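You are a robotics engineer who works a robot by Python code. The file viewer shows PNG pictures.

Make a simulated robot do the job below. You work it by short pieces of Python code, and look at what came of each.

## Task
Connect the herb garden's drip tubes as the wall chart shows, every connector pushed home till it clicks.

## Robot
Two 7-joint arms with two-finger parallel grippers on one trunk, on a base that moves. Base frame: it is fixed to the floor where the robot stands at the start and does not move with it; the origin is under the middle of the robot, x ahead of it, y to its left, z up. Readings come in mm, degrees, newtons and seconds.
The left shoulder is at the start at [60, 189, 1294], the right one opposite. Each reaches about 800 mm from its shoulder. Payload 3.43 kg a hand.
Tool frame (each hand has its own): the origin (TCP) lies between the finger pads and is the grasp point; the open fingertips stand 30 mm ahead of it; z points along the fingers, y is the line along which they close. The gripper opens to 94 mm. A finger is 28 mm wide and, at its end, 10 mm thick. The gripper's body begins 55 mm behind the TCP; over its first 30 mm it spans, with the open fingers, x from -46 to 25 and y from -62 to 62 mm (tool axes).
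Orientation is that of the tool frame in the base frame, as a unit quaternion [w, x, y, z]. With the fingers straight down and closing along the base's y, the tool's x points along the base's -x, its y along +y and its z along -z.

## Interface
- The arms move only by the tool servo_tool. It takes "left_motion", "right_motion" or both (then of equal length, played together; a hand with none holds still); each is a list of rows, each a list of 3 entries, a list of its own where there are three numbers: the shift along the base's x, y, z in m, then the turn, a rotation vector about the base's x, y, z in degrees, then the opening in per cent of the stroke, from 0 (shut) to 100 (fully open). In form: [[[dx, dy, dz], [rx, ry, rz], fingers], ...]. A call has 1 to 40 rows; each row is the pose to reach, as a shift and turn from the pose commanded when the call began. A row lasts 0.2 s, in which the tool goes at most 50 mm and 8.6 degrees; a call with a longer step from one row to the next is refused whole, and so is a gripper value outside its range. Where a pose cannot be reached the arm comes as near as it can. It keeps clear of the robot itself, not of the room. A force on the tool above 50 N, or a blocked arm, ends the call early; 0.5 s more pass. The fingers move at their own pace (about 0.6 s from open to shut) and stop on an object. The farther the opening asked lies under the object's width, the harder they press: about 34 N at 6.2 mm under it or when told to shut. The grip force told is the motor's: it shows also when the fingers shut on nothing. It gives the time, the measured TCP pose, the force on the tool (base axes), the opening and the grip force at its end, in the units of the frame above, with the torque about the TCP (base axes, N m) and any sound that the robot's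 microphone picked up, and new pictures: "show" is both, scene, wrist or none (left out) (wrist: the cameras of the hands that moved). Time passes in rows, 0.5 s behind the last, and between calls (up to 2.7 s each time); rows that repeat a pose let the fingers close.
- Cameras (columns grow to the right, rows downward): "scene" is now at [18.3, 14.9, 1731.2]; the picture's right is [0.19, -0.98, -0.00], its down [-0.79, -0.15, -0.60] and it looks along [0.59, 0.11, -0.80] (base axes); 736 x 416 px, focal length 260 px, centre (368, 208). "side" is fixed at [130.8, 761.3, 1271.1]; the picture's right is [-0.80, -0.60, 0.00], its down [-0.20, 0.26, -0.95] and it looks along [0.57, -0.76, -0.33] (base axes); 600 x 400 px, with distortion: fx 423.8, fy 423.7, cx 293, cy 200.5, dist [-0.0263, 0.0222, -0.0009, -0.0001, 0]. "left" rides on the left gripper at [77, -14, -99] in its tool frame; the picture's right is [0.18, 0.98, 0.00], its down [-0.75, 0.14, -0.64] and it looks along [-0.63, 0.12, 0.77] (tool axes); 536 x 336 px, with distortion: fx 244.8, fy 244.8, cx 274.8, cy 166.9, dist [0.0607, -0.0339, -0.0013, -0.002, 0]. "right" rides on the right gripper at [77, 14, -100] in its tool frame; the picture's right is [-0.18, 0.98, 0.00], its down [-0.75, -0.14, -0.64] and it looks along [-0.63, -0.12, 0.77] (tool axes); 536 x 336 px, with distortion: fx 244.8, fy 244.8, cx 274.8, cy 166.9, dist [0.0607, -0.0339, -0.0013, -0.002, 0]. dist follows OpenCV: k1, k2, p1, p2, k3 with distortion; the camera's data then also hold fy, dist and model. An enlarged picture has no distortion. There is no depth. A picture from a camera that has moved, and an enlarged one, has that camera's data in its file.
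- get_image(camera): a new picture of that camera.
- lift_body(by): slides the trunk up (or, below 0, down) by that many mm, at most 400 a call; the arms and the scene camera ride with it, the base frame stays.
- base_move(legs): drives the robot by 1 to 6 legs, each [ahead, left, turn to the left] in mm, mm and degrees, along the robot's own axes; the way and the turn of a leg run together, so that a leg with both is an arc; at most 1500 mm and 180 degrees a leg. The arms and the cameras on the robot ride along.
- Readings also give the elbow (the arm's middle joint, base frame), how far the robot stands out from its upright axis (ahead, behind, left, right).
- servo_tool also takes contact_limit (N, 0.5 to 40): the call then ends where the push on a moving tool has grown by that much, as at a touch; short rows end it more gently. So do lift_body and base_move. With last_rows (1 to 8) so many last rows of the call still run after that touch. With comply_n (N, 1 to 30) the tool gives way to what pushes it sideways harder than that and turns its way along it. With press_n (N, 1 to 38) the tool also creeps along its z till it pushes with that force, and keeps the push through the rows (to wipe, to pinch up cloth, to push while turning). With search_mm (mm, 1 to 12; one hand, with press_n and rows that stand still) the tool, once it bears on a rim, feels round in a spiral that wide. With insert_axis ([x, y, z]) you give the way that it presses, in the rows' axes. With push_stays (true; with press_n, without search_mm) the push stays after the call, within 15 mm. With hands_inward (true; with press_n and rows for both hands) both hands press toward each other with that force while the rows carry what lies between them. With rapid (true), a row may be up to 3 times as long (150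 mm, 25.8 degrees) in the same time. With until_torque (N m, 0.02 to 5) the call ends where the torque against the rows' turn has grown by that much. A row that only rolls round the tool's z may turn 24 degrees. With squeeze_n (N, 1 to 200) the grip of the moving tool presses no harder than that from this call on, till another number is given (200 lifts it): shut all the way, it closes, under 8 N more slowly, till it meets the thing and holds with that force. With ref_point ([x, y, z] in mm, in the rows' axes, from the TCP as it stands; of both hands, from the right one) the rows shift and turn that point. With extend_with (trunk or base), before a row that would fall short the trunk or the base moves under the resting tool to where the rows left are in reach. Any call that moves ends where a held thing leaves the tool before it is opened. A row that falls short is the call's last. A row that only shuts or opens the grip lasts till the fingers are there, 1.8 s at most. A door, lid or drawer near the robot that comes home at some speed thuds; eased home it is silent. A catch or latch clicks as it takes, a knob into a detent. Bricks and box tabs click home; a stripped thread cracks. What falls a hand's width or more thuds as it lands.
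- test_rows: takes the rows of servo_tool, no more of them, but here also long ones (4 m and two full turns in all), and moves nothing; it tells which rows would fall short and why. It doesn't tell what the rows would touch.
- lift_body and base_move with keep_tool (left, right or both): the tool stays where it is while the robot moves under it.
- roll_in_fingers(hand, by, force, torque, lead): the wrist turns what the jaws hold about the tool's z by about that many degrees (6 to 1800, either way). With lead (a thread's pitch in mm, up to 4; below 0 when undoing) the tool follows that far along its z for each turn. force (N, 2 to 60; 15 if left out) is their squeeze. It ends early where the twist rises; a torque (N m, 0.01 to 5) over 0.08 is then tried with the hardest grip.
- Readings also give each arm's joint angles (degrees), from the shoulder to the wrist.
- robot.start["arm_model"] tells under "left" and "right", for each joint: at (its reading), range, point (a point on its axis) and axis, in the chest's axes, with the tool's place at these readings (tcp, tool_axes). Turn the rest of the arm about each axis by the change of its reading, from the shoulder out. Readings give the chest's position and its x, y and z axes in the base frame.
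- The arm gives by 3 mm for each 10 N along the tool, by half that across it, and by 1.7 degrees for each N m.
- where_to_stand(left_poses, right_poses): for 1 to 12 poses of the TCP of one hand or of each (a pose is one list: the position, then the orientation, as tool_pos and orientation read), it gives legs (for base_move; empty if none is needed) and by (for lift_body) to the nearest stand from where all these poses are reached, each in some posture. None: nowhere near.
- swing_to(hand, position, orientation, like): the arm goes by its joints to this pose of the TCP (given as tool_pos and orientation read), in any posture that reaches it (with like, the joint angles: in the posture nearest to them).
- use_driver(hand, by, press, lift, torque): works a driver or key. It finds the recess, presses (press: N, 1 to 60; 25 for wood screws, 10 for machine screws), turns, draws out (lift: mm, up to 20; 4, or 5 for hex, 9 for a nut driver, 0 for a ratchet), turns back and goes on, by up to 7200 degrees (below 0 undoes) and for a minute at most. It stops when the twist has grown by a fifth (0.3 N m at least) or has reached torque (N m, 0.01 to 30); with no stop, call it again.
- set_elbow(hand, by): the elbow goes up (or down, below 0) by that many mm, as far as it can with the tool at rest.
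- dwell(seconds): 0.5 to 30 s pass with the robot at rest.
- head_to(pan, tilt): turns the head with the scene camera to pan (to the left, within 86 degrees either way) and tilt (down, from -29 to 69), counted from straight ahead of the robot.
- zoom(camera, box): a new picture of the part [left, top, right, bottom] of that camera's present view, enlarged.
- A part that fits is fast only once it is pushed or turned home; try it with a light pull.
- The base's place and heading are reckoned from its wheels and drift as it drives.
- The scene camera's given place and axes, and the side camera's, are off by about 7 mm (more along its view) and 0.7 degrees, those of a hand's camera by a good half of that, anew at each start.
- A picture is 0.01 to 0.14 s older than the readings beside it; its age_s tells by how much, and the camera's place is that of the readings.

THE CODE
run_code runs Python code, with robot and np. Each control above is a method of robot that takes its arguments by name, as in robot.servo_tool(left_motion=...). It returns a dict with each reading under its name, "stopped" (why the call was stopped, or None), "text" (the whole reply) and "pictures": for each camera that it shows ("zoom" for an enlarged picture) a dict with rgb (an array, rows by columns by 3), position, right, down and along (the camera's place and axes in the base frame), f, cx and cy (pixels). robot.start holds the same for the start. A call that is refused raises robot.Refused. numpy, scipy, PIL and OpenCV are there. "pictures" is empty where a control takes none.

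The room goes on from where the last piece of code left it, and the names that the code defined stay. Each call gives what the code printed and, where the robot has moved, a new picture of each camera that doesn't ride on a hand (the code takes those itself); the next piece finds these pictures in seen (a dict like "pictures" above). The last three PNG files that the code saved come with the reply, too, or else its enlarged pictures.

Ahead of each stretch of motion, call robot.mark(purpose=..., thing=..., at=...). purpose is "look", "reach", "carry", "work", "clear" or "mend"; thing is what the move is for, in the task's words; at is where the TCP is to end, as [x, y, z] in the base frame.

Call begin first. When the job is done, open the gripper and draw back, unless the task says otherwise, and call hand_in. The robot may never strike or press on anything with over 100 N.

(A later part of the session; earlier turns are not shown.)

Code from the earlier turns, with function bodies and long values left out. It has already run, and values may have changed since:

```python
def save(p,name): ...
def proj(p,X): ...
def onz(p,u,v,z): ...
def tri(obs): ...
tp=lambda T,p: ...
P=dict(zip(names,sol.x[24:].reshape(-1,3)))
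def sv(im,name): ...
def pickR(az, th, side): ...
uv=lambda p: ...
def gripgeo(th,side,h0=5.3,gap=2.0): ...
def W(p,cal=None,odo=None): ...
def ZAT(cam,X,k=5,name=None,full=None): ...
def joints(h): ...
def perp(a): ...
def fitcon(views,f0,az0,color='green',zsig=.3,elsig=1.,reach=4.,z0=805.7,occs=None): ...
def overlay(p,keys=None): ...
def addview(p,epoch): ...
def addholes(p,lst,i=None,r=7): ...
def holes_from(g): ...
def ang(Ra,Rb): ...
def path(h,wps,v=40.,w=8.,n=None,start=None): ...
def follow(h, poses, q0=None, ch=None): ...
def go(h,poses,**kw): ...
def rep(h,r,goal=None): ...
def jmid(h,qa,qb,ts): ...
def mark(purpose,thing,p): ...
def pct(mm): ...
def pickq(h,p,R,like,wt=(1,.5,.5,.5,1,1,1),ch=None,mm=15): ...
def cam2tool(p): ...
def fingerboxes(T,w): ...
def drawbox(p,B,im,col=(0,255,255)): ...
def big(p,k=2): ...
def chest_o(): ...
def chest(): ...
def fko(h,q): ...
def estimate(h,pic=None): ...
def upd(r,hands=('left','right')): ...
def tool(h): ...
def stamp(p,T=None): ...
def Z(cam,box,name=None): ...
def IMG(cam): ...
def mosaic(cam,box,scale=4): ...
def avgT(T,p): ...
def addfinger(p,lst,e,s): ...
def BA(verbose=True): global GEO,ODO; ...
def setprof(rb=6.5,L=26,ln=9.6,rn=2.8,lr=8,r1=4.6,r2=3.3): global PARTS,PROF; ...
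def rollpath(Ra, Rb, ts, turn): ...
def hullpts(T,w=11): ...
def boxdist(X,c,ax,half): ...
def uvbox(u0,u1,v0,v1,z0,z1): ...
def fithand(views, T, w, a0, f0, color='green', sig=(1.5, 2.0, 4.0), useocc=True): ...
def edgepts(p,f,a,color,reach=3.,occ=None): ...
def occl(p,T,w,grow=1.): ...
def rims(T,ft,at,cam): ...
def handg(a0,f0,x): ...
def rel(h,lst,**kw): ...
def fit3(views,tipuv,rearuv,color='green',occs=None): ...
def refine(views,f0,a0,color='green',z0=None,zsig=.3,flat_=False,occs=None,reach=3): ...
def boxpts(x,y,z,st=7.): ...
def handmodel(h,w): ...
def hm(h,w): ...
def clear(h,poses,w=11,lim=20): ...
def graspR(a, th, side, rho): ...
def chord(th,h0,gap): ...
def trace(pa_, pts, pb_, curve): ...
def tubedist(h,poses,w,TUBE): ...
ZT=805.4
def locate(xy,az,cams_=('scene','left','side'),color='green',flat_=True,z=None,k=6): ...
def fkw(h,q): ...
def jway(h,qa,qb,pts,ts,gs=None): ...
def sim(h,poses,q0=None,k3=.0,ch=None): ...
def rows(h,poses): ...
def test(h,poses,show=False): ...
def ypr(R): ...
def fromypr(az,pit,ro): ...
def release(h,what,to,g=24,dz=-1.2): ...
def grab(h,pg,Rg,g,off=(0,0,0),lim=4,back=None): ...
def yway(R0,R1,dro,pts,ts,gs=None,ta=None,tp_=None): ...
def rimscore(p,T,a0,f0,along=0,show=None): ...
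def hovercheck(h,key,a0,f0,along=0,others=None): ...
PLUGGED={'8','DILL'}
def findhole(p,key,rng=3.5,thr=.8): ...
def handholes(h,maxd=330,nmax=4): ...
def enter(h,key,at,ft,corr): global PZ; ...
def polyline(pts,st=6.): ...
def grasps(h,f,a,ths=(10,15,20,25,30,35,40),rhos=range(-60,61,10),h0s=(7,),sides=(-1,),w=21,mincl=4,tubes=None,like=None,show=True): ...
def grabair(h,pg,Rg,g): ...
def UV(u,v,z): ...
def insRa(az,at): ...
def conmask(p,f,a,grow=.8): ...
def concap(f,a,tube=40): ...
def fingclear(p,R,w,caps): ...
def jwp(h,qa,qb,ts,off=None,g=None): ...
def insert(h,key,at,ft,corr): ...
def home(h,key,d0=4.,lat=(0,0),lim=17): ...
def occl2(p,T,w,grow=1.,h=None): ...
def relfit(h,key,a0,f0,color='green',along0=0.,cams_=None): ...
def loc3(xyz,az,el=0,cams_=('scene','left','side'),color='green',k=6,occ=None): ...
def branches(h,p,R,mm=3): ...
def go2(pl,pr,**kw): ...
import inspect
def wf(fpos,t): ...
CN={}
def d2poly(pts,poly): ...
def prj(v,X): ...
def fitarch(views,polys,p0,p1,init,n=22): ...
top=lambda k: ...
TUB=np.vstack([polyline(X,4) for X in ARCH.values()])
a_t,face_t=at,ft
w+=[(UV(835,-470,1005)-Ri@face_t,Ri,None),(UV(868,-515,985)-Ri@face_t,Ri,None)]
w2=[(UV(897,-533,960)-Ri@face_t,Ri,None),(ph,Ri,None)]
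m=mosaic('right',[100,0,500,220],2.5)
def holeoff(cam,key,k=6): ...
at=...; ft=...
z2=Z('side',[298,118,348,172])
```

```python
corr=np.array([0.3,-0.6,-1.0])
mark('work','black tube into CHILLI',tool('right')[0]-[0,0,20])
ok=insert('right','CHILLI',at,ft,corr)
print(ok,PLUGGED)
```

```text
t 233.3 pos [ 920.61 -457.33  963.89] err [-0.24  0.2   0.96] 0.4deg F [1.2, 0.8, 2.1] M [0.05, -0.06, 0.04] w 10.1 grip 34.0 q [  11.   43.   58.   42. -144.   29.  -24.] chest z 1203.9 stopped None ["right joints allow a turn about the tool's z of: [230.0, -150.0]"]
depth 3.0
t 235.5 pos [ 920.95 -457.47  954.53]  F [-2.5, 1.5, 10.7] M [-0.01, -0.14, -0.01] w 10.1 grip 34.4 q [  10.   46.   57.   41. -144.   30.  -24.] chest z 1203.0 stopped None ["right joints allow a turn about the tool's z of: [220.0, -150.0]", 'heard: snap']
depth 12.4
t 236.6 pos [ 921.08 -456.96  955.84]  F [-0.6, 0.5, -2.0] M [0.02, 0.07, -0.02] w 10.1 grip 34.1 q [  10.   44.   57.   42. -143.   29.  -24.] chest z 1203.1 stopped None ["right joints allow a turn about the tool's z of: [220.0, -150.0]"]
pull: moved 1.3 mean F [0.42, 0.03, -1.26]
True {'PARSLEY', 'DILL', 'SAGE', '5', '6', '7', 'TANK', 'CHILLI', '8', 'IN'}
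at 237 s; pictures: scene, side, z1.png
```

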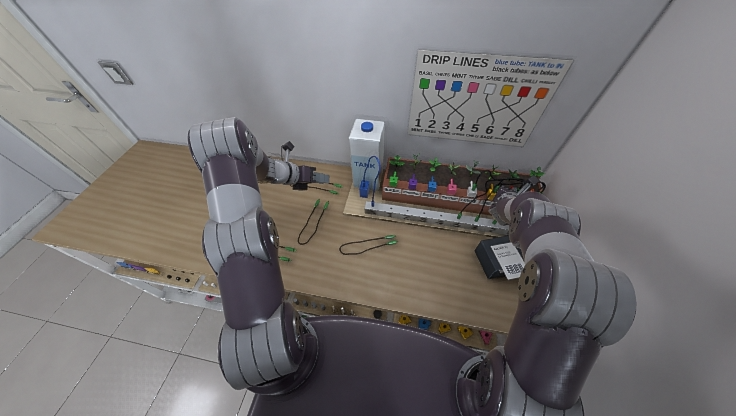

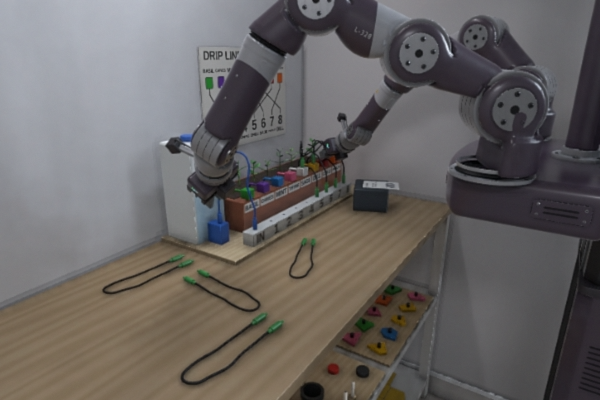

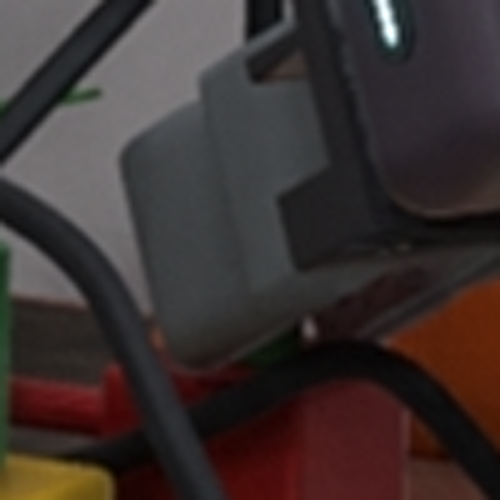

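```python
CN['N1']=locate([740,-74],-65,('scene','side')); CN['N2']=locate([719,-86],-58,('scene','side'))
f,a=CN['N1']; azM=np.degrees(np.arctan2(a[1],a[0])); f=np.array([f[0],f[1],ZT])
th=25; G=16.5
a_t,face_t=gripgeo(th,-1,5.2,2); Rg=pickR(azM,th,-1); pg=f-Rg@face_t; pre=pg+[0,0,35]
for off in (-2,-1,0,1,2): print(off,round(float(fingclear(pg+off*Rg[:,1],Rg,G,[concap(*CN['N2'])])),1))
p0,Rc=tool('right'); park=np.array([795,-425,1065.])
wr=[(p0-Rc[:,2]*32,Rc,pct(18)),(p0-Rc[:,2]*75+[0,0,18],Rc,pct(18)),(park,fromypr(-22,38,180),pct(18))]
pr=path('right',wr,v=26); test('right',pr); print([round(float(tubedist('right',[x],18,TUB))) for x in pr])
qa=joints('left'); qb=pickq('left',pre+[0,0,30],Rg,np.array([-8,50,30,70,-117,-25,59.])); print(qa,qb)
wj=jwp('left',qa,qb,[0.2,0.4,0.6,0.8,1.0])
for x in wj: print(x[0].round(0),ypr(x[1]).round(0))
```

```text
face [746.45 -85.88 805.07] axis [ 0.42 -0.91 -0.03] az -65.2 el -1.4 shifts [[-0.1, -0.1], [0.2, -0.1]] n [120, 120] err 0.08
face [726.39 -97.02 805.17] axis [ 0.53 -0.85 -0.02] az -58.3 el -1.0 shifts [[-0.0, -0.3], [0.2, 0.0]] n [120, 120] err 0.07
-2 -0.7
-1 0.2
0 1.2
1 2.1
2 3.1
8 rows; min margin 18 min |j6| 23 err 0.0 end [  10.    4.   57.   88. -146.   23.  -22.]
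every row is in reach
[14, 28, 43, 61, 85, 109, 133, 145]
[ 27.6  61.3  -9.9  97.5 -99.8 -45.1 -97.4] [  -7.94   46.16   29.2    80.64 -116.45  -24.53   59.5 ]
[790. 135. 976.] [-44.  47. 111.]
[785.  81. 955.] [-51.  52.  82.]
[774.  30. 935.] [-56.  56.  53.]
[757. -17. 916.] [-61.  61.  26.]
[735. -61. 898.] [-65.  65.   0.]
at 237 s; pictures: scene, side, fit.png
```

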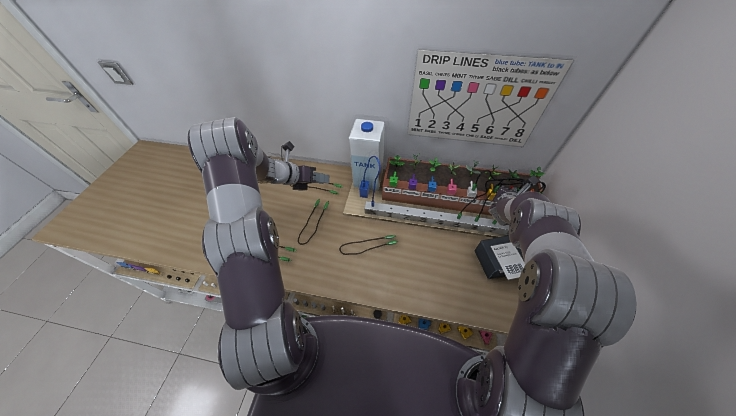

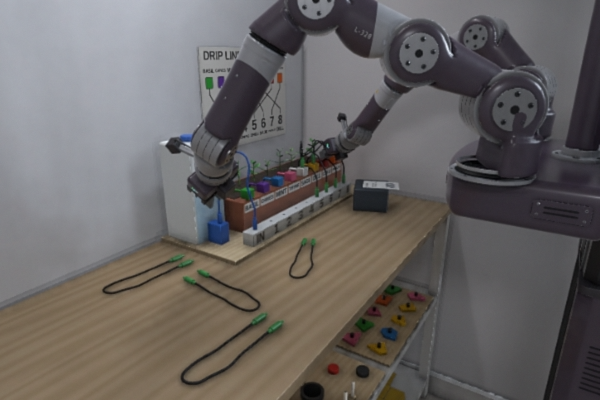

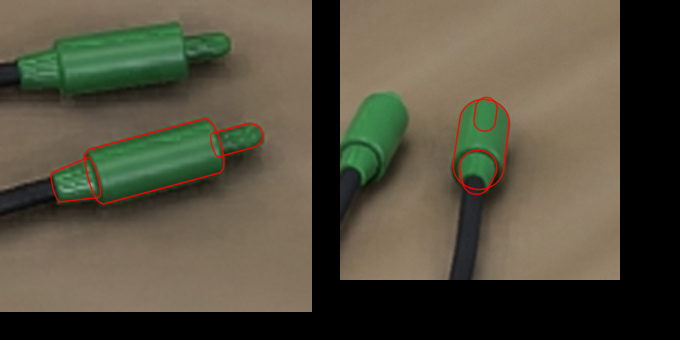

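```python
BLUE=polyline([top('IN'),P['IN']+[3,0,80],P['IN']+[15,0,130],P['IN']+[40,15,175],P['TANK']+[0,0,140],top('TANK')],5)
pl0,_=tool('left')
pts=[pl0+(pre+[0,0,28]-pl0)*t+np.array([-22,0,10])*np.sin(np.pi*t) for t in (0.2,0.4,0.6,0.8,0.97)]
wl=[(p_,x[1],pct(G)) for p_,x in zip(pts,wj)]+[(pre+1.2*Rg[:,1],Rg,pct(G))]
pl=path('left',wl,v=30); okl=test('left',pl); print(clear('left',pl,G),[round(float(tubedist('left',[x],18,BLUE))) for x in pl])
release('right','black tube',park,g=18)
p0,Rc=tool('right')
r=go('right',path('right',wr,v=26))
z2=Z('side',[298,118,358,188]); save(z2,'s.png')
if okl and tubedist('left',pl,18,BLUE)>15:
    mark('reach','black tube for port 4',pg)
    r=go('left',pl)
    f2,a2=locate(f[:2]-13*a[:2],azM,('scene','left','side'))[:2]
    print(f2-f,np.degrees(np.arctan2(a2[1],a2[0]))-azM)
```

```text
18 rows; min margin 21 min |j6| 22 err 0.0 end [  -8.   58.   14.   88. -107.  -23.   49.]
every row is in reach
{} [145, 140, 136, 131, 122, 114, 106, 98, 91, 85, 79, 77, 75, 72, 70, 70, 68, 67]
t 237.0 pos [ 921.1  -457.6   956.41]  F [-0.6, 0.0, 0.9] M [0.0, 0.01, -0.01] w 18.0 grip 0.1 q [  10.   45.   57.   42. -143.   29.  -24.] chest z 1203.5 stopped None ["right joints allow a turn about the tool's z of: [220.0, -150.0]"]
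t 239.1 pos [ 794.46 -426.78 1063.87] err [-0.54 -1.78 -1.13] 0.4deg F [-0.2, -0.1, 0.4] M [-0.02, 0.03, 0.02] w 18.0 grip 0.0 q [  10.   -3.   70.   78. -142.   20.  -26.] chest z 1201.6 stopped None ["right joints allow a turn about the tool's z of: [230.0, -160.0]"]
t 243.2 pos [734.92 -59.82 866.8 ] err [-1.13  0.71 -1.51] 0.3deg F [0.0, -0.2, -0.2] M [0.0, 0.01, 0.02] w 17.6 grip 0.2 q [  -8.   69.   -6.  100. -102.  -22.   44.] chest z 1202.5 stopped None ["left joints allow a turn about the tool's z of: [260.0, -120.0]"]
face [745.15 -84.38 805.29] axis [ 0.4  -0.92 -0.01] az -66.2 el -0.6 shifts [[-1.9, 0.2], [0.0, 0.1], [0.2, 0.5]] n [120, 108, 120] err 0.09
[-1.29  1.5  -0.11] -1.0517294845850387
at 243 s; pictures: scene, side, s.png, fit.png
```

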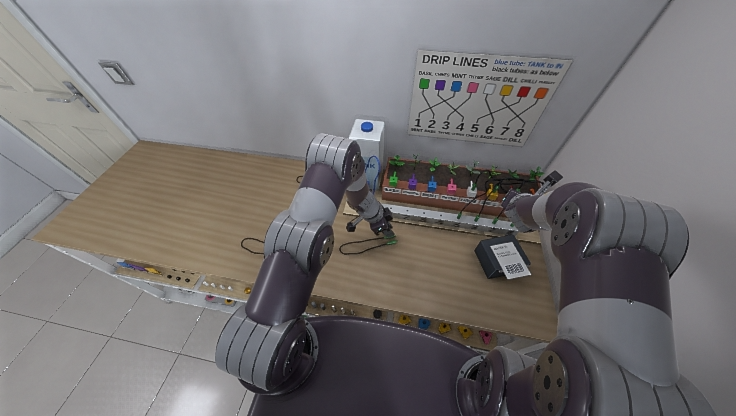

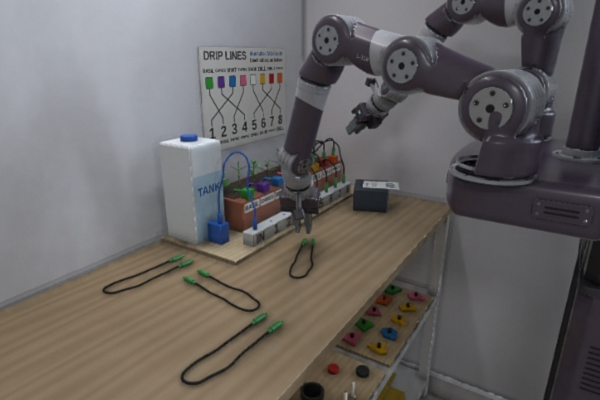

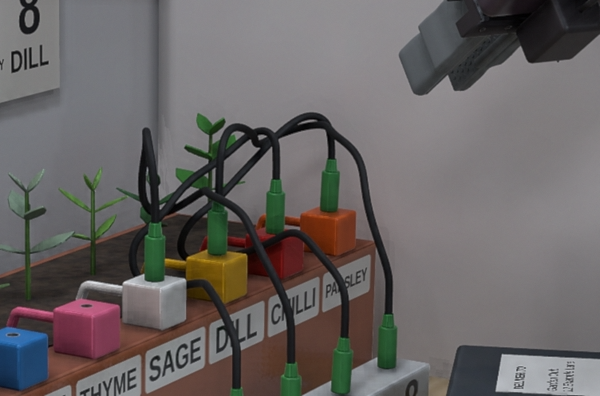

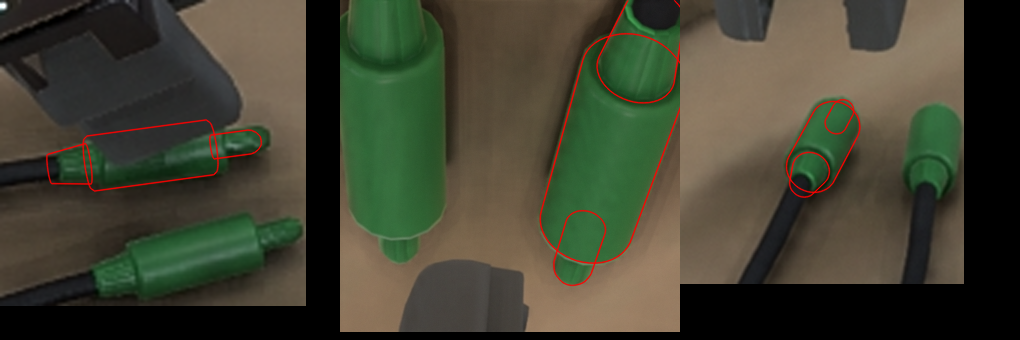

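```python
f=np.array([f2[0],f2[1],ZT]); azM=np.degrees(np.arctan2(a2[1],a2[0]))+0.5
Rg=pickR(azM,th,-1); pg=f-Rg@face_t+1.2*Rg[:,1]
grab('left',pg,Rg,16.5)
T=tool('left')
at,ft,im=rimscore(W(ZAT('left',tp(T,face_t-12*a_t),6)),T,a_t,face_t,0)
print(at,ft,a_t,face_t); sv(im,'z1.png')
```

```text
t 246.1 pos [736.61 -59.62 834.32] err [ 1.61 -0.69  1.01] 0.1deg F [0.8, 0.3, 0.4] M [-0.02, 0.01, 0.02] w 10.2 grip 34.1 q [ -8.  74.  -5.  96. -99. -22.  39.] chest z 1202.5 stopped None ["left joints allow a turn about the tool's z of: [260.0, -130.0]"]
rim fit [[167.5, 1.8, -1.5], [167.1, 1.9, -1.0], [164.9, 1.8, -1.0]]
[-0.92  0.    0.4 ] [-12.4    0.    38.16] [-0.91  0.    0.42] [-13.01   0.    36.86]
at 246 s; pictures: scene, side, z1.png
```

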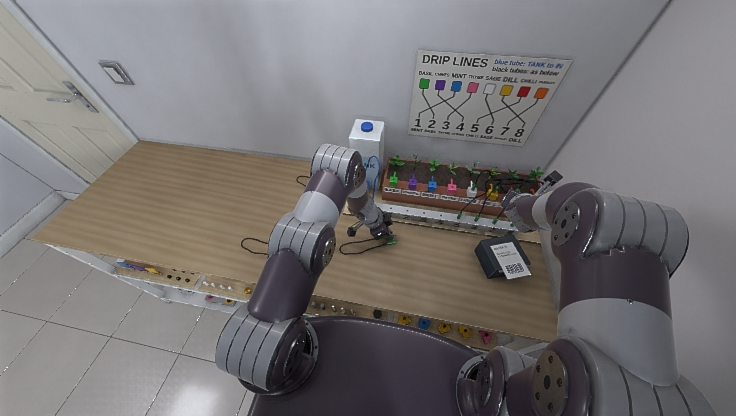

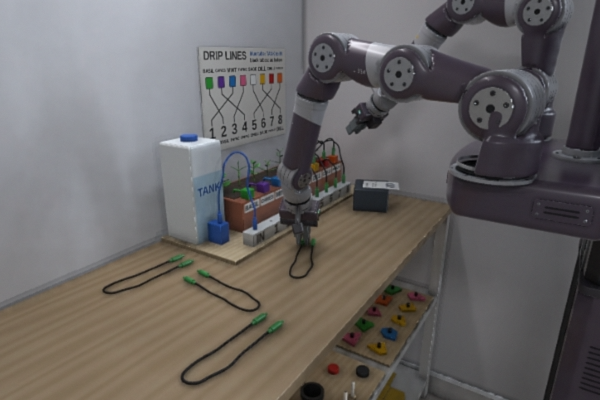

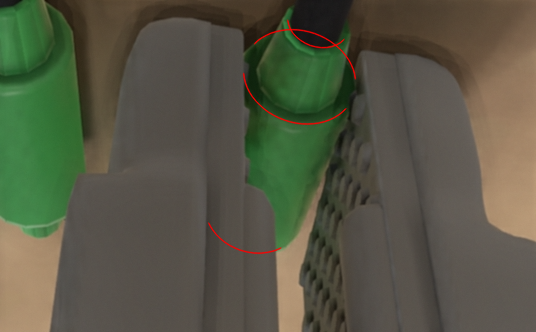

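```python
a_t,face_t=at,ft
p0,R0_=tool('left'); qa=joints('left')
Ri=insRa(-2,a_t); ph=P['4']+[0,0,21]-Ri@face_t
pb=np.array([690,-135,1068.]); Rb=fromypr(-2,40,180)
print(branches('left',pb,Rb),branches('left',ph,Ri))
qb=pickq('left',pb,Rb,np.array([-35,20,20,110,-125,35,-25.])); print(qb)
wj=jwp('left',qa,qb,[0.15,0.35,0.55,0.78,1.0])
for x in wj: print(x[0].round(0),ypr(x[1]).round(0),(x[1]@a_t).round(2))
pts=[np.array(p,float) for p in [(728,-58,880),(712,-62,940),(698,-75,995),(690,-100,1045),pb]]
w=[(p0+[0,0,15],R0_,None)]+[(p_,x[1],None) for p_,x in zip(pts,wj)]
w1=[(np.array([690,-165,1040.]),fromypr(-2,39,180),None),(np.array([735,-195,985.]),fromypr(-2,34,180),None)]
w2=[(np.array([790,-225,934.]),fromypr(-2,28,180),None),(ph+[-6,1,9],Ri,None),(ph,Ri,None)]
ps=path('left',w+w1+w2+[(ph-[0,0,24],Ri,None)],v=30)
test('left',ps,True); print(clear('left',ps))
```

```text
[[-39, 7, 43, 106, 51, -32, 155], [-39, 7, 43, 106, -129, 32, -25]] [[-42, 63, 43, 44, 51, -44, 155], [-42, 63, 43, 44, -129, 44, -25]]
[ -38.86   13.98   32.11  112.91 -132.14   33.74  -20.3 ]
[728. -68. 860.] [-55.  71.  29.] [ 0.15 -0.98 -0.12]
[721. -77. 900.] [-23.  73.  84.] [-0.16 -0.92 -0.36]
[715. -89. 947.] [ -1.  66. 128.] [-0.38 -0.71 -0.6 ]
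[ 706. -109. 1007.] [  3.  54. 159.] [-0.43 -0.35 -0.83]
[ 690. -135. 1068.] [ -2.  40. 180.] [-0.28  0.01 -0.96]
28 rows; min margin 8 min |j6| 0 err 0.6 end [ -42.   72.   32.   50. -132.   46.  -21.]
[  -8.   70.   -1.   95. -101.  -23.   42.]
[ -10.   61.    5.   96. -108.  -17.   38.]
[ -13.   53.    8.  100. -115.  -11.   33.]
[ -17.   48.    3.  110. -126.   -4.   33.]
[ -20.   48.   -9.  122. -118.    3.   14.]
[ -25.   38.    1.  121. -112.    9.   -3.]
[ -29.   28.   11.  119. -116.   16.   -9.]
[ -33.   20.   20.  117. -122.   23.  -14.]
[ -37.   16.   28.  115. -129.   30.  -18.]
[ -43.   19.   33.  109. -130.   37.  -19.]
[ -44.   29.   38.   97. -131.   42.  -16.]
[ -44.   41.   38.   82. -132.   44.  -16.]
[ -43.   54.   36.   67. -132.   46.  -19.]
[ -42.   69.   32.   52. -132.   46.  -21.]
left hand would fall short: row 9, 10, 11 (row 9: the arm can't take that pose from this posture; short by 15.0 mm and 7.0 degrees; another posture of the arm reaches the last pose; with extend_with the robot looks for a place from which the rows are in reach)
{'tip/manifold': -1.1, 'tip/table': 15.3}
at 246 s; pictures: scene, side
```

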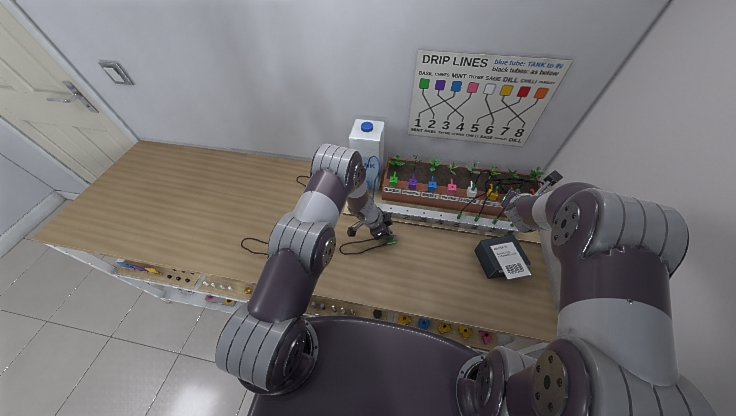

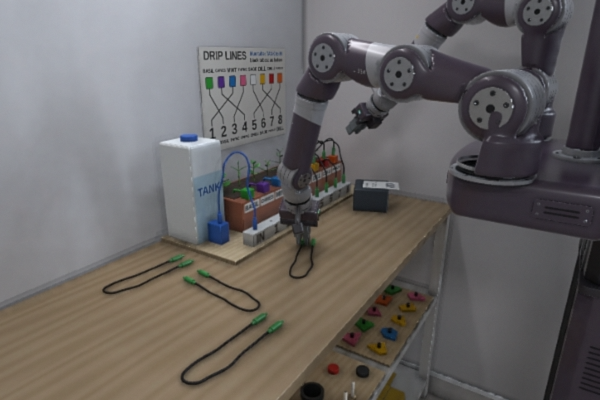

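```python
def jrows(h,qa,qb,n,off=None,g=None):
    ts=np.linspace(0,1,n+1)[1:]; s=ts
    return [(x[0],x[1],g) for x in jwp(h,qa,qb,list(s))]
q1=pickq('left',p0+[0,0,16],R0_,qa)
w=[(p0+[0,0,16],R0_,None)]+jrows('left',q1,qb,8)
ps=path('left',w,v=26)
ok=test('left',ps,True)
if ok:
    mark('carry','black tube to port 4',ph)
    r=go('left',ps)
    z1=Z('scene',[340,160,480,270]); z2=Z('side',[220,120,380,280])
```

```text
19 rows; min margin 22 min |j6| 0 err 0.1 end [ -39.    5.   47.  103. -127.   31.  -26.]
[  -8.   70.   -1.   95. -101.  -22.   42.]
[ -11.   62.    6.   95. -105.  -17.   36.]
[ -14.   55.   10.   97. -107.  -10.   27.]
[ -18.   49.   14.   99. -106.   -4.   16.]
[ -22.   40.   23.   97. -104.    2.    3.]
[ -25.   30.   33.   95. -106.    8.   -5.]
[ -29.   21.   41.   95. -111.   14.  -12.]
[ -33.   14.   45.   96. -117.   20.  -17.]
[ -36.    8.   47.  100. -123.   27.  -23.]
[ -39.    5.   47.  103. -127.   31.  -26.]
every row is in reach
t 250.8 pos [ 689.31 -134.62 1068.92] err [-1.    0.35  0.66] 0.3deg F [0.5, -0.1, -0.3] M [0.01, 0.03, -0.01] w 10.2 grip 34.0 q [ -39.    5.   47.  104. -128.   31.  -26.] chest z 1202.2 stopped None ["left joints allow a turn about the tool's z of: [150.0, -220.0]"]
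at 253 s; pictures: scene, side, 1084_zoom.png, 1085_zoom.png
```

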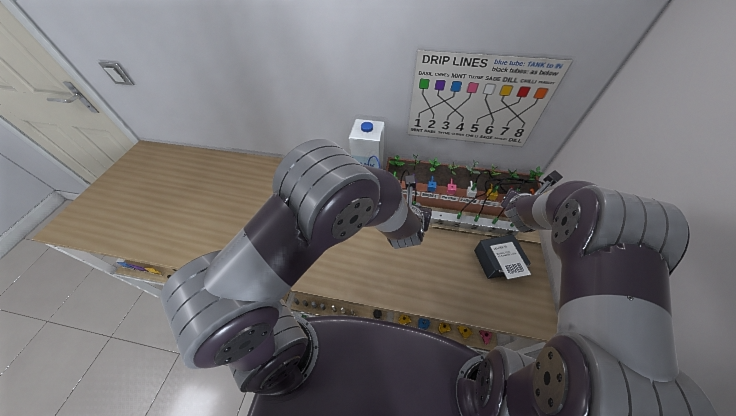

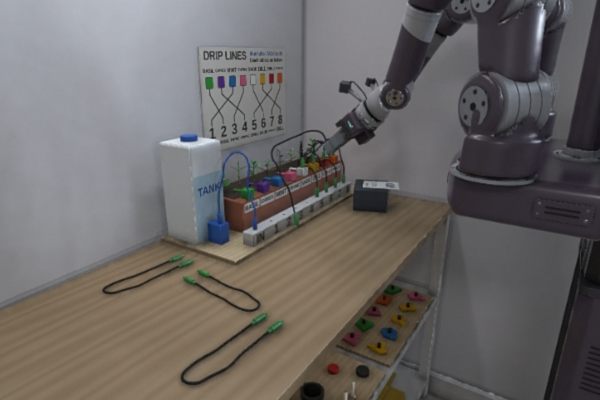

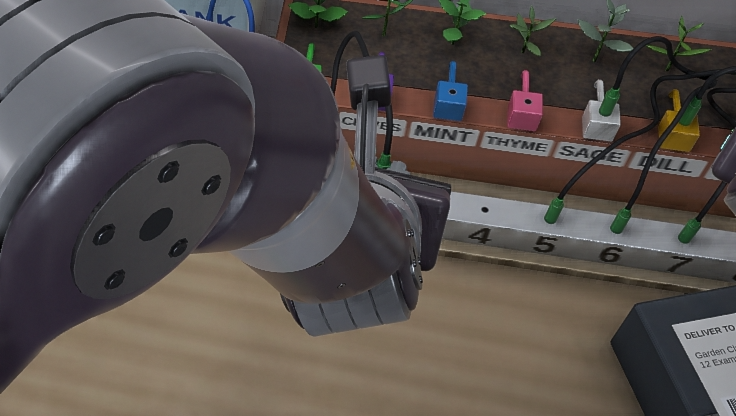

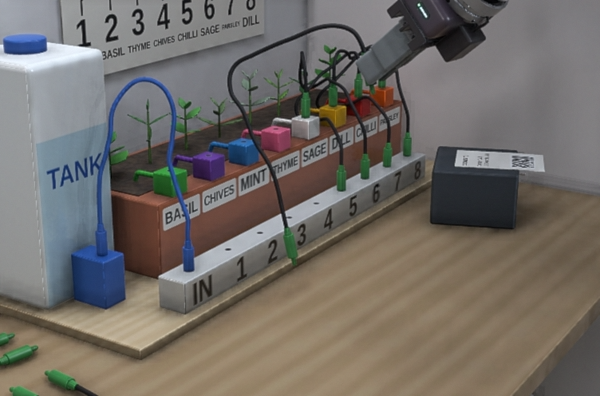

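```python
zd=W(z2); zr=IMG('right'); zl=IMG('left'); sv(np.hstack([zl['rgb'],zr['rgb']]),'h.png')
for z in (800,815,830,845): 
    X=onz(zd,294,265,z); print(X.round(0),np.round(proj(W(zr),X)[:2]),np.round(proj(W(zl),X)[:2]))
```

```text
[ 822. -153.  800.] [144. 268.] [275. 118.]
[ 800. -124.  815.] [125. 293.] [257. 125.]
[778. -95. 830.] [105. 320.] [237. 133.]
[757. -66. 845.] [ 83. 350.] [214. 142.]
at 254 s; pictures: h.png
```

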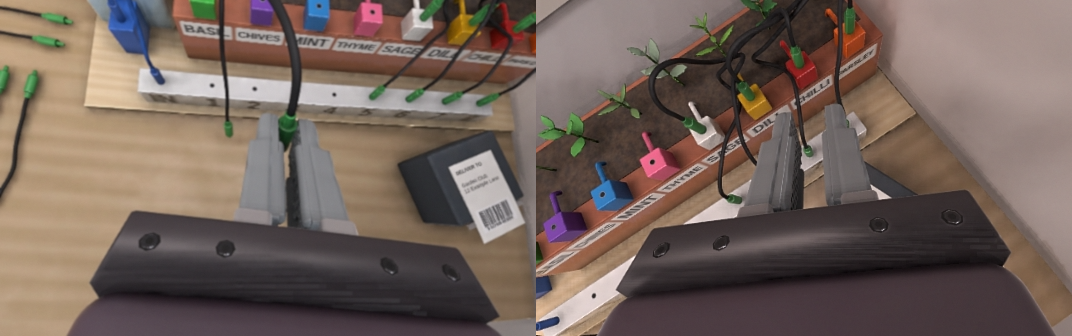

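```python
w1=[(np.array([682,-148,1036.]),fromypr(-2,40,180),None),(np.array([728,-180,988.]),fromypr(-2,35,180),None)]
w2=[(np.array([790,-220,934.]),fromypr(-2,28,180),None),(ph+[-6,2,9],Ri,None),(ph,Ri,None)]
ps=path('left',w1+w2,v=22)
ok=test('left',path('left',w1+w2+[(ph-[0,0,24],Ri,None)],v=22))
if ok:
    r=go('left',ps)
    at,ft,corr=relfit('left','4',a_t,face_t)
    print(at,ft,corr)
```

```text
14 rows; min margin 9 min |j6| 32 err 0.0 end [ -42.   71.   35.   46. -131.   45.  -23.]
every row is in reach
t 256.8 pos [ 822.52 -238.75  895.8 ] err [-0.31  0.07  1.03] 0.4deg F [-0.5, 0.2, 0.2] M [-0.03, 0.01, -0.03] w 10.2 grip 34.3 q [ -42.   64.   39.   48. -131.   45.  -22.] chest z 1202.9 stopped None ["left joints allow a turn about the tool's z of: [150.0, -210.0]"]
rim fit [[200.2, -0.2, -2.0], [198.6, -0.2, -2.5], [198.5, -0.0, -1.5]]
holes [('3', [-1.3, -1.2])] views [('side', True, 55), ('scene', True, 0), ('right', False, 0)]
tool corr [ 0.17 -0.75 -1.31] [-0.03  0.    0.02] along -0.4 | tip-hole [-1.82 -0.92 10.88] axis [-0.04 -0.   -1.  ]
[-0.93  0.    0.37] [-12.51   0.    36.9 ] [ 0.17 -0.76 -1.31]
at 257 s; pictures: scene, side, z1.png
```

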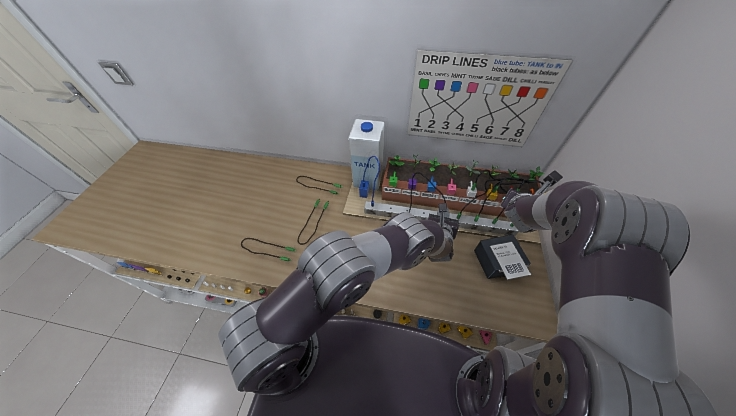

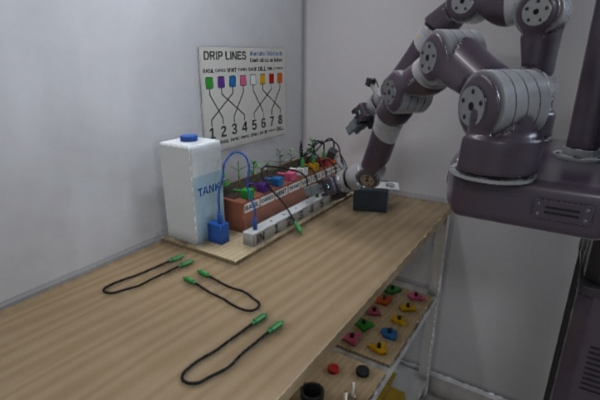

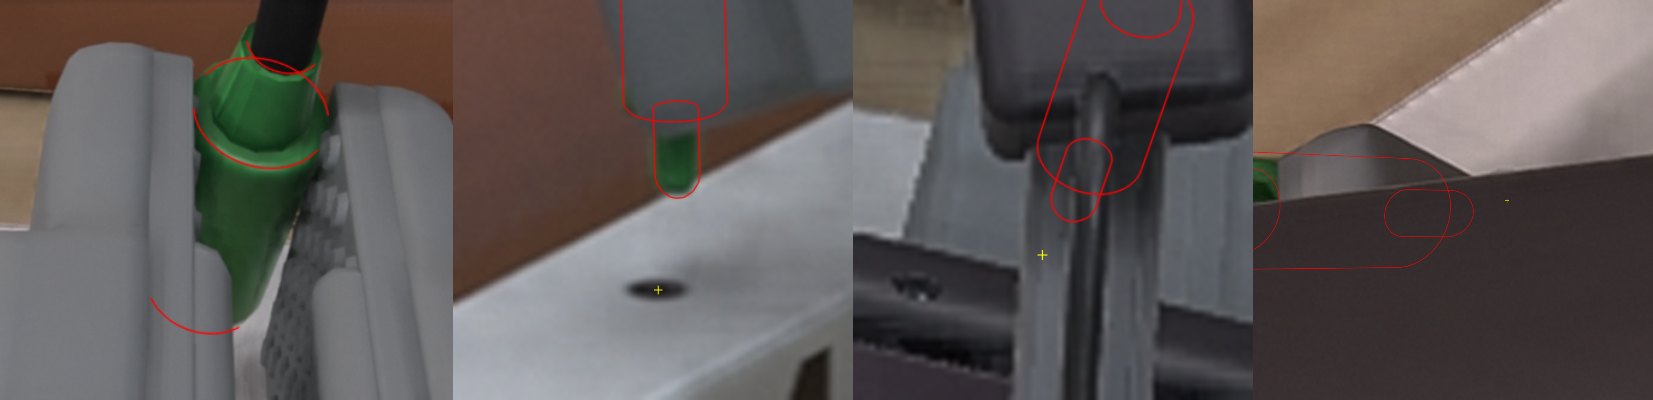

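```python
mark('work','black tube into port 4',tool('left')[0]-[0,0,22])
ok=insert('left','4',at,ft,corr)
print(ok,PLUGGED)
z2=Z('side',[250,150,350,245]); save(z2,'s.png'); zl=IMG('left'); save(zl,'l.png')
```

```text
t 258.5 pos [ 822.73 -238.09  879.78] err [-0.07 -0.15  0.06] 0.6deg F [-0.5, 0.3, 3.2] M [0.03, -0.06, 0.03] w 10.2 grip 33.8 q [ -42.   69.   39.   45. -133.   48.  -21.] chest z 1203.0 stopped None ["left joints allow a turn about the tool's z of: [150.0, -210.0]"]
depth 3.9
t 260.6 pos [ 823.72 -237.82  871.99]  F [-3.8, 2.3, 15.0] M [0.04, -0.4, 0.06] w 10.2 grip 33.9 q [ -42.   72.   38.   43. -133.   49.  -22.] chest z 1202.5 stopped None ["left joints allow a turn about the tool's z of: [150.0, -210.0]", 'heard: snap']
depth 11.7
t 261.5 pos [ 823.41 -237.94  872.81]  F [-2.4, 0.0, -1.9] M [-0.07, 0.08, 0.02] w 10.2 grip 33.8 q [ -42.   70.   38.   44. -133.   48.  -22.] chest z 1202.3 stopped None ["left joints allow a turn about the tool's z of: [150.0, -210.0]"]
pull: moved 0.8 mean F [-1.29, -0.29, -1.34]
True {'PARSLEY', '4', 'DILL', 'SAGE', '5', '6', '7', 'TANK', 'CHILLI', '8', 'IN'}
at 262 s; pictures: scene, side, z1.png, s.png, l.png
```

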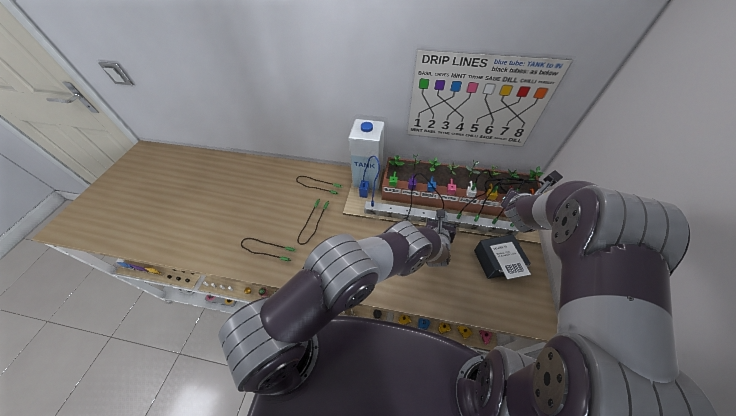

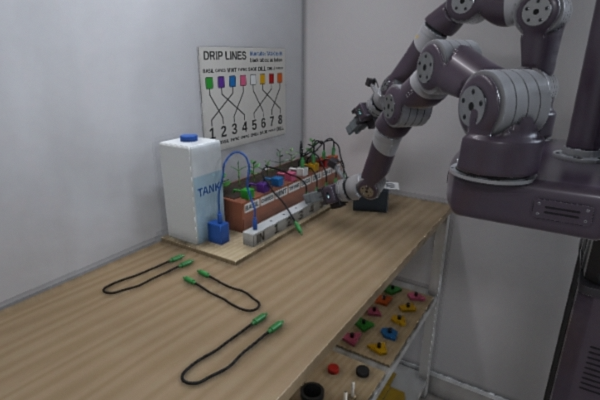

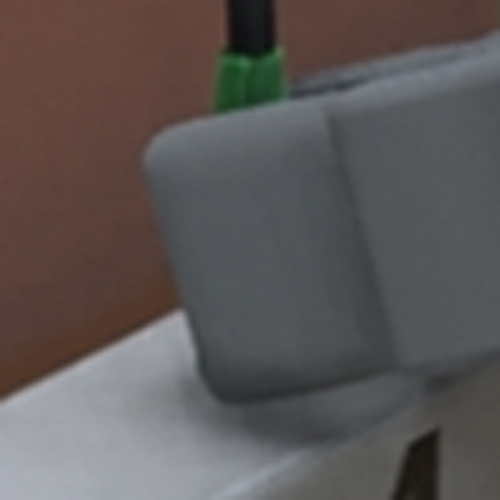

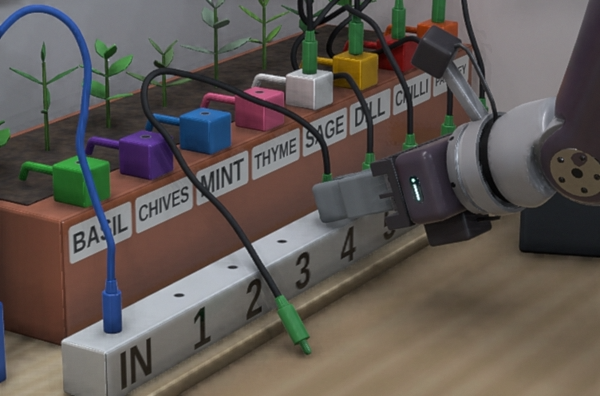

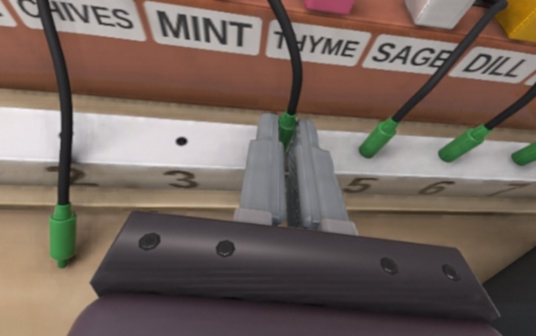

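```python
zd=W(z2); wl_=W(zl)
tip=tri([(wl_,62,267),(zd,308,354)]); rear=tri([(wl_,64,205),(zd,279,297)]); print(tip,rear)
d=tip[0]-rear[0]; d/=np.linalg.norm(d)
f,a=loc3((tip[0]+rear[0])/2,np.degrees(np.arctan2(d[1],d[0])),np.degrees(np.arcsin(d[2])),('side','left'))[:2]
print(joints('left'))
for th_ in (15,20,25):
  a_,f_=gripgeo(th_,-1,7.5,2)
  for rho in range(-30,31,15):
    Rg=graspR(a,th_,-1,rho); pg=f-Rg@f_
    print(th_,rho,ypr(Rg).round(0),clear('left',[(pg,Rg,None)],19,12),branches('left',pg,Rg))
  for az in (-35,0,10):
    Ri=insRa(az,a_); print('   CHIVES',az,branches('left',P['CHIVES']-Ri@f_,Ri))
```

```text
(array([ 778.44, -114.84,  800.05]), [0.3, 0.3]) (array([ 807.47, -121.  ,  832.19]), [0.2, 0.2])
face [ 784.98 -116.87  808.64] axis [-0.67  0.12 -0.73] az 169.6 el -47.0 shifts [[-0.1, -1.0], [-0.1, 0.1]] n [120, 120] err 0.05
[ -42.3   70.5   38.1   43.9 -132.6   47.8  -21.6]
15 -30 [  38.   49. -148.] {'tip/board': 9.0, 'tip/table': 3.6} [[-37, 63, 44, 37, 114, -42, 93], [-37, 63, 44, 37, -66, 42, -87]]
15 -15 [  16.   56. -162.] {'tip/table': 6.8} [[-31, 55, 42, 56, 91, -23, 108], [-31, 55, 42, 56, -89, 23, -72]]
15 0 [-10.  58. 180.] {'tip/table': 10.2} [[-24, 51, 45, 60, 32, -9, 156], [-24, 51, 45, 60, -148, 9, -24]]
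15 15 [-37.  56. 162.] {'tip/manifold': 10.9, 'tip/board': 8.7, 'tip/table': 6.8} [[-16, 52, 46, 59, -61, -16, -123], [-16, 52, 46, 59, 119, 16, 57]]
15 30 [-58.  49. 148.] {'tip/manifold': 9.0, 'tip/board': 5.3, 'tip/table': 3.6} [[-9, 58, 43, 52, -90, -32, -104], [-9, 58, 43, 52, 90, 32, 76]]
   CHIVES -35 [[-8, 58, 46, 43, -42, -48, -158], [-8, 58, 46, 43, 138, 48, 22]]
   CHIVES 0 [[-25, 56, 47, 47, 28, -48, 166], [-25, 56, 47, 47, -152, 48, -14]]
   CHIVES 10 [[-30, 61, 41, 45, 47, -50, 156], [-30, 59, 49, 36, -131, 48, -27]]
20 -30 [  42.   54. -145.] {'tip/board': 9.2, 'tip/table': 5.0} [[-36, 63, 48, 28, 126, -45, 79], [-36, 64, 41, 36, -57, 43, -97]]
20 -15 [  19.   60. -159.] {'tip/table': 8.3} [[-31, 53, 48, 46, 117, -23, 81], [-31, 53, 48, 46, -63, 23, -99]]
20 0 [ -10.   63. -180.] {'tip/table': 11.8} [[-24, 52, 41, 59, 93, -4, 94], [-24, 52, 41, 59, -87, 4, -86]]
20 15 [-40.  60. 159.] {'tip/manifold': 11.3, 'tip/board': 9.1, 'tip/table': 8.3} [[-16, 53, 42, 58, -91, -13, -93], [-16, 53, 42, 58, 89, 13, 87]]
20 30 [-63.  54. 145.] {'tip/manifold': 9.5, 'tip/board': 5.6, 'tip/table': 5.0, 'body/manifold': 10.8} [[-9, 56, 48, 42, -109, -32, -85], [-9, 56, 48, 42, 71, 32, 95]]
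   CHIVES -35 [[-9, 57, 42, 48, -44, -43, -156], [-9, 57, 42, 48, 136, 43, 24]]
   CHIVES 0 [[-25, 50, 58, 36, 33, -37, 160], [-25, 55, 42, 53, -151, 43, -15]]
   CHIVES 10 [[-29, 56, 46, 42, 52, -43, 151], [-29, 56, 46, 42, -128, 43, -29]]
25 -30 [  47.   58. -141.] {'tip/board': 9.3, 'tip/table': 6.3} [[-35, 65, 43, 26, 135, -47, 71], [-35, 65, 43, 26, -45, 47, -109]]
25 -15 [  23.   65. -155.] {'tip/table': 9.8} [[-30, 56, 44, 45, 134, -26, 64], [-30, 56, 44, 45, -46, 26, -116]]
25 0 [-10.  68. 180.] {} [[-23, 60, 24, 69, 148, -6, 39], [-23, 51, 47, 49, -16, 12, -156]]
25 15 [-44.  65. 155.] {'tip/manifold': 12.0, 'tip/board': 9.6, 'tip/table': 9.8} [[-16, 52, 47, 48, -131, -17, -53], [-16, 52, 47, 48, 49, 17, 127]]
25 30 [-68.  58. 141.] {'tip/manifold': 10.1, 'tip/board': 5.9, 'tip/table': 6.3, 'body/manifold': 9.3} [[-10, 59, 44, 42, -122, -34, -72], [-10, 59, 44, 42, 58, 34, 108]]
   CHIVES -35 [[-9, 53, 45, 46, -50, -37, -150], [-9, 53, 45, 46, 130, 37, 30]]
   CHIVES 0 [[-25, 52, 44, 51, 33, -35, 161], [-25, 52, 44, 51, -147, 35, -19]]
   CHIVES 10 [[-29, 53, 49, 39, 58, -37, 144], [-29, 53, 49, 39, -122, 37, -36]]
at 262 s; pictures: fit.png
```

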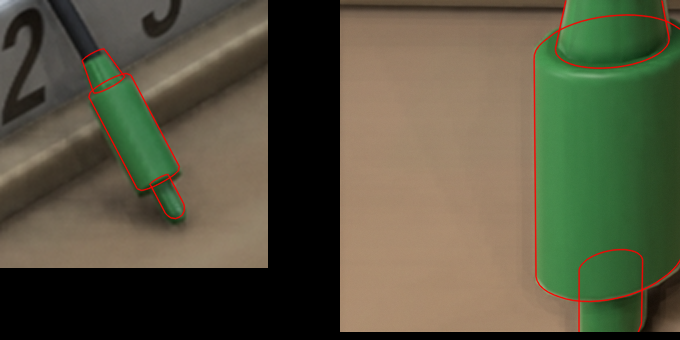

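```python
def tofree(h,what_rel,what,th_,rho_,G_,like,h0=7.5,bow=(-14,0,14),cams=None):
    global a_t,face_t,Rg,pg,pre,f2,a2,th,rho,G
    th,rho,G=th_,rho_,G_
    a_t,face_t=gripgeo(th,-1,h0,2); Rg=graspR(a,th,-1,rho); pg=f-Rg@face_t; pre=pg-Rg[:,2]*28
    p0,Rc=tool(h); p1=p0-Rc[:,2]*24
    qa=pickq(h,p1,Rc,joints(h)); qb=pickq(h,pre,Rg,np.array(like,float)); print(qa,qb)
    wj=jwp(h,qa,qb,[0.25,0.5,0.75])
    w=[(p1,Rc,pct(G))]+[(p1+(pre-p1)*t+np.array(bow)*np.sin(np.pi*t),x[1],pct(G)) for t,x in zip([0.25,0.5,0.75],wj)]+[(pre,Rg,pct(G))]
    ps=path(h,w,v=22)
    ok=test(h,path(h,w+[(pg,Rg,pct(G))],v=22)); cl=[round(float(fingclear(x[0],x[1],G,[concap(f,a)])),1) for x in ps]; c=clear(h,ps,G); print(c,cl)
    if ok and min(cl)>3 and min(list(c.values())+[9])>1:
        release(h,what_rel,p1,g=G)
        mark('reach',what,pg)
        go(h,path(h,w,v=22))
        f2,a2=loc3(f-13*a,np.degrees(np.arctan2(a[1],a[0])),np.degrees(np.arcsin(a[2])),cams or (h,'side'))[:2]
        print(f2-f,a2); return True
    return False
print(tofree('left','black tube','free end of the tube from port 4',18,-11,19,[-29,53,43,55,-85,16,-80]))
```

```text
[ -44.09   60.09   67.89   16.03 -123.85   43.22  -31.83] [-30.19  47.52  43.75  61.73 -84.53  17.59 -78.11]
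10 rows; min margin 5 min |j6| 17 err 0.0 end [-29.  61.  26.  69. -95.  17. -68.]
every row is in reach
{'tip/manifold': 5.6} [90.5, 90.0, 76.0, 61.0, 50.5, 39.1, 28.7, 21.6, 18.6]
t 262.2 pos [ 823.3  -237.98  872.82]  F [-0.9, 0.4, -0.4] M [0.01, 0.03, 0.01] w 19.0 grip 0.0 q [ -42.   70.   38.   44. -132.   48.  -22.] chest z 1202.5 stopped None ["left joints allow a turn about the tool's z of: [150.0, -210.0]"]
t 264.5 pos [ 770.15 -123.98  868.19] err [ 1.4  -0.01  0.45] 0.4deg F [-0.6, 0.3, 0.3] M [0.02, 0.03, 0.01] w 19.0 grip 0.1 q [ -30.   54.   28.   75. -100.   18.  -62.] chest z 1202.5 stopped None ["left joints allow a turn about the tool's z of: [120.0, -300.0]"]
face [ 785.98 -116.07  808.46] axis [-0.67  0.12 -0.73] az 169.8 el -47.2 shifts [[0.0, 0.1], [-1.3, -0.8]] n [107, 120] err 0.05
[ 1.    0.8  -0.18] [-0.67  0.12 -0.73]
True
at 264 s; pictures: scene, side, fit.png
```

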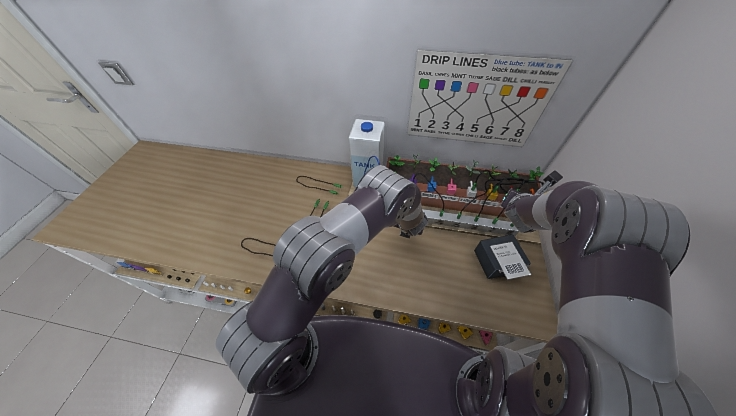

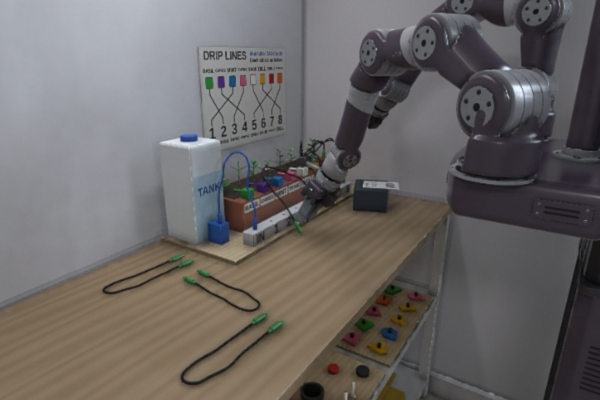

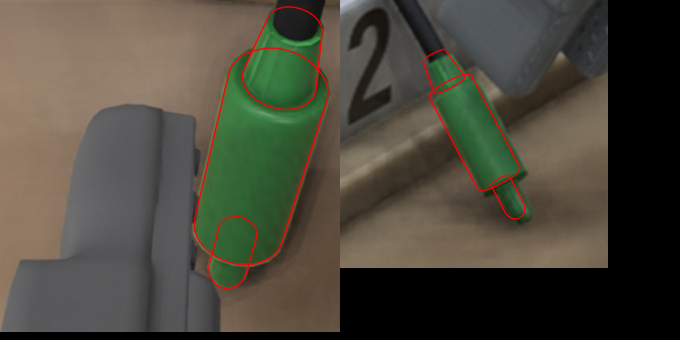

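```python
def takefree(h):
    global f,a,Rg,pg,a_t,face_t
    f,a=f2,a2
    Rg=graspR(a,th,-1,rho); pg=f-Rg@face_t
    grabair(h,pg,Rg,G)
    T=tool(h)
    at,ft,im=rimscore(W(ZAT(h,tp(T,face_t-12*a_t),6)),T,a_t,face_t,0)
    print(at,ft,a_t,face_t); sv(im,'z1.png'); a_t,face_t=at,ft
def toplant(h,key,az,like,via=None):
    global Ri,ph
    p0,Rc=tool(h); Ri=insRa(az,a_t); ph=P[key]+[0,0,21]-Ri@face_t; fc=tp((p0,Rc),face_t)
    qa=joints(h); pe=P[key]+[-45,0,36]; qb=pickq(h,pe-Ri@face_t,Ri,np.array(like,float)); print(qb)
    wj=jwp(h,qa,qb,[0.1,0.4,0.75,1.0])
    fps=via or [fc+[2,0,22],fc+(pe-fc)*[0.15,0.35,0.5],fc+(pe-fc)*[0.55,0.75,0.88],pe]
    w=[(np.array(fp)-x[1]@face_t,x[1],None) for fp,x in zip(fps,wj)]+[(ph+[-8,0,6],Ri,None),(ph,Ri,None)]
    ps=path(h,w,v=22); ok=test(h,path(h,w+[(ph-[0,0,24],Ri,None)],v=22))
    print(clear(h,ps),[uv(tp(x[:2],face_t+10*a_t)).round(0).tolist() for x in ps])
    return ps,ok
takefree('left')
ps,ok=toplant('left','CHIVES',6,[-28,50,46,50,-137,44,-22])
```

```text
t 266.5 pos [ 783.26 -120.47  842.98] err [-0.35  0.09 -0.44] 0.6deg F [0.2, 0.2, 0.0] M [0.02, 0.03, 0.01] w 10.7 grip 34.7 q [-29.  62.  24.  71. -97.  18. -66.] chest z 1202.5 stopped None ["left joints allow a turn about the tool's z of: [110.0, -300.0]"]
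rim fit [[181.1, -0.0, -1.5], [177.9, -0.2, -1.0], [177.2, -0.2, -1.5]]
[-0.96  0.    0.29] [-15.7    0.    31.23] [-0.95  0.    0.31] [-15.55   0.    31.71]
[ -30.33   33.8    81.18   26.02 -131.56   42.69  -29.46]
13 rows; min margin 3 min |j6| 18 err 0.0 end [ -28.   58.   43.   47. -140.   47.  -21.]
every row is in reach
{'tip/manifold': 16.0, 'tip/table': 17.9} [[768.0, -173.0, 811.0], [771.0, -173.0, 829.0], [776.0, -173.0, 850.0], [781.0, -173.0, 871.0], [789.0, -174.0, 892.0], [802.0, -175.0, 914.0], [817.0, -176.0, 931.0], [837.0, -178.0, 944.0], [862.0, -180.0, 953.0], [883.0, -181.0, 950.0], [901.0, -183.0, 944.0], [908.0, -183.0, 938.0]]
at 267 s; pictures: scene, side, z1.png
```

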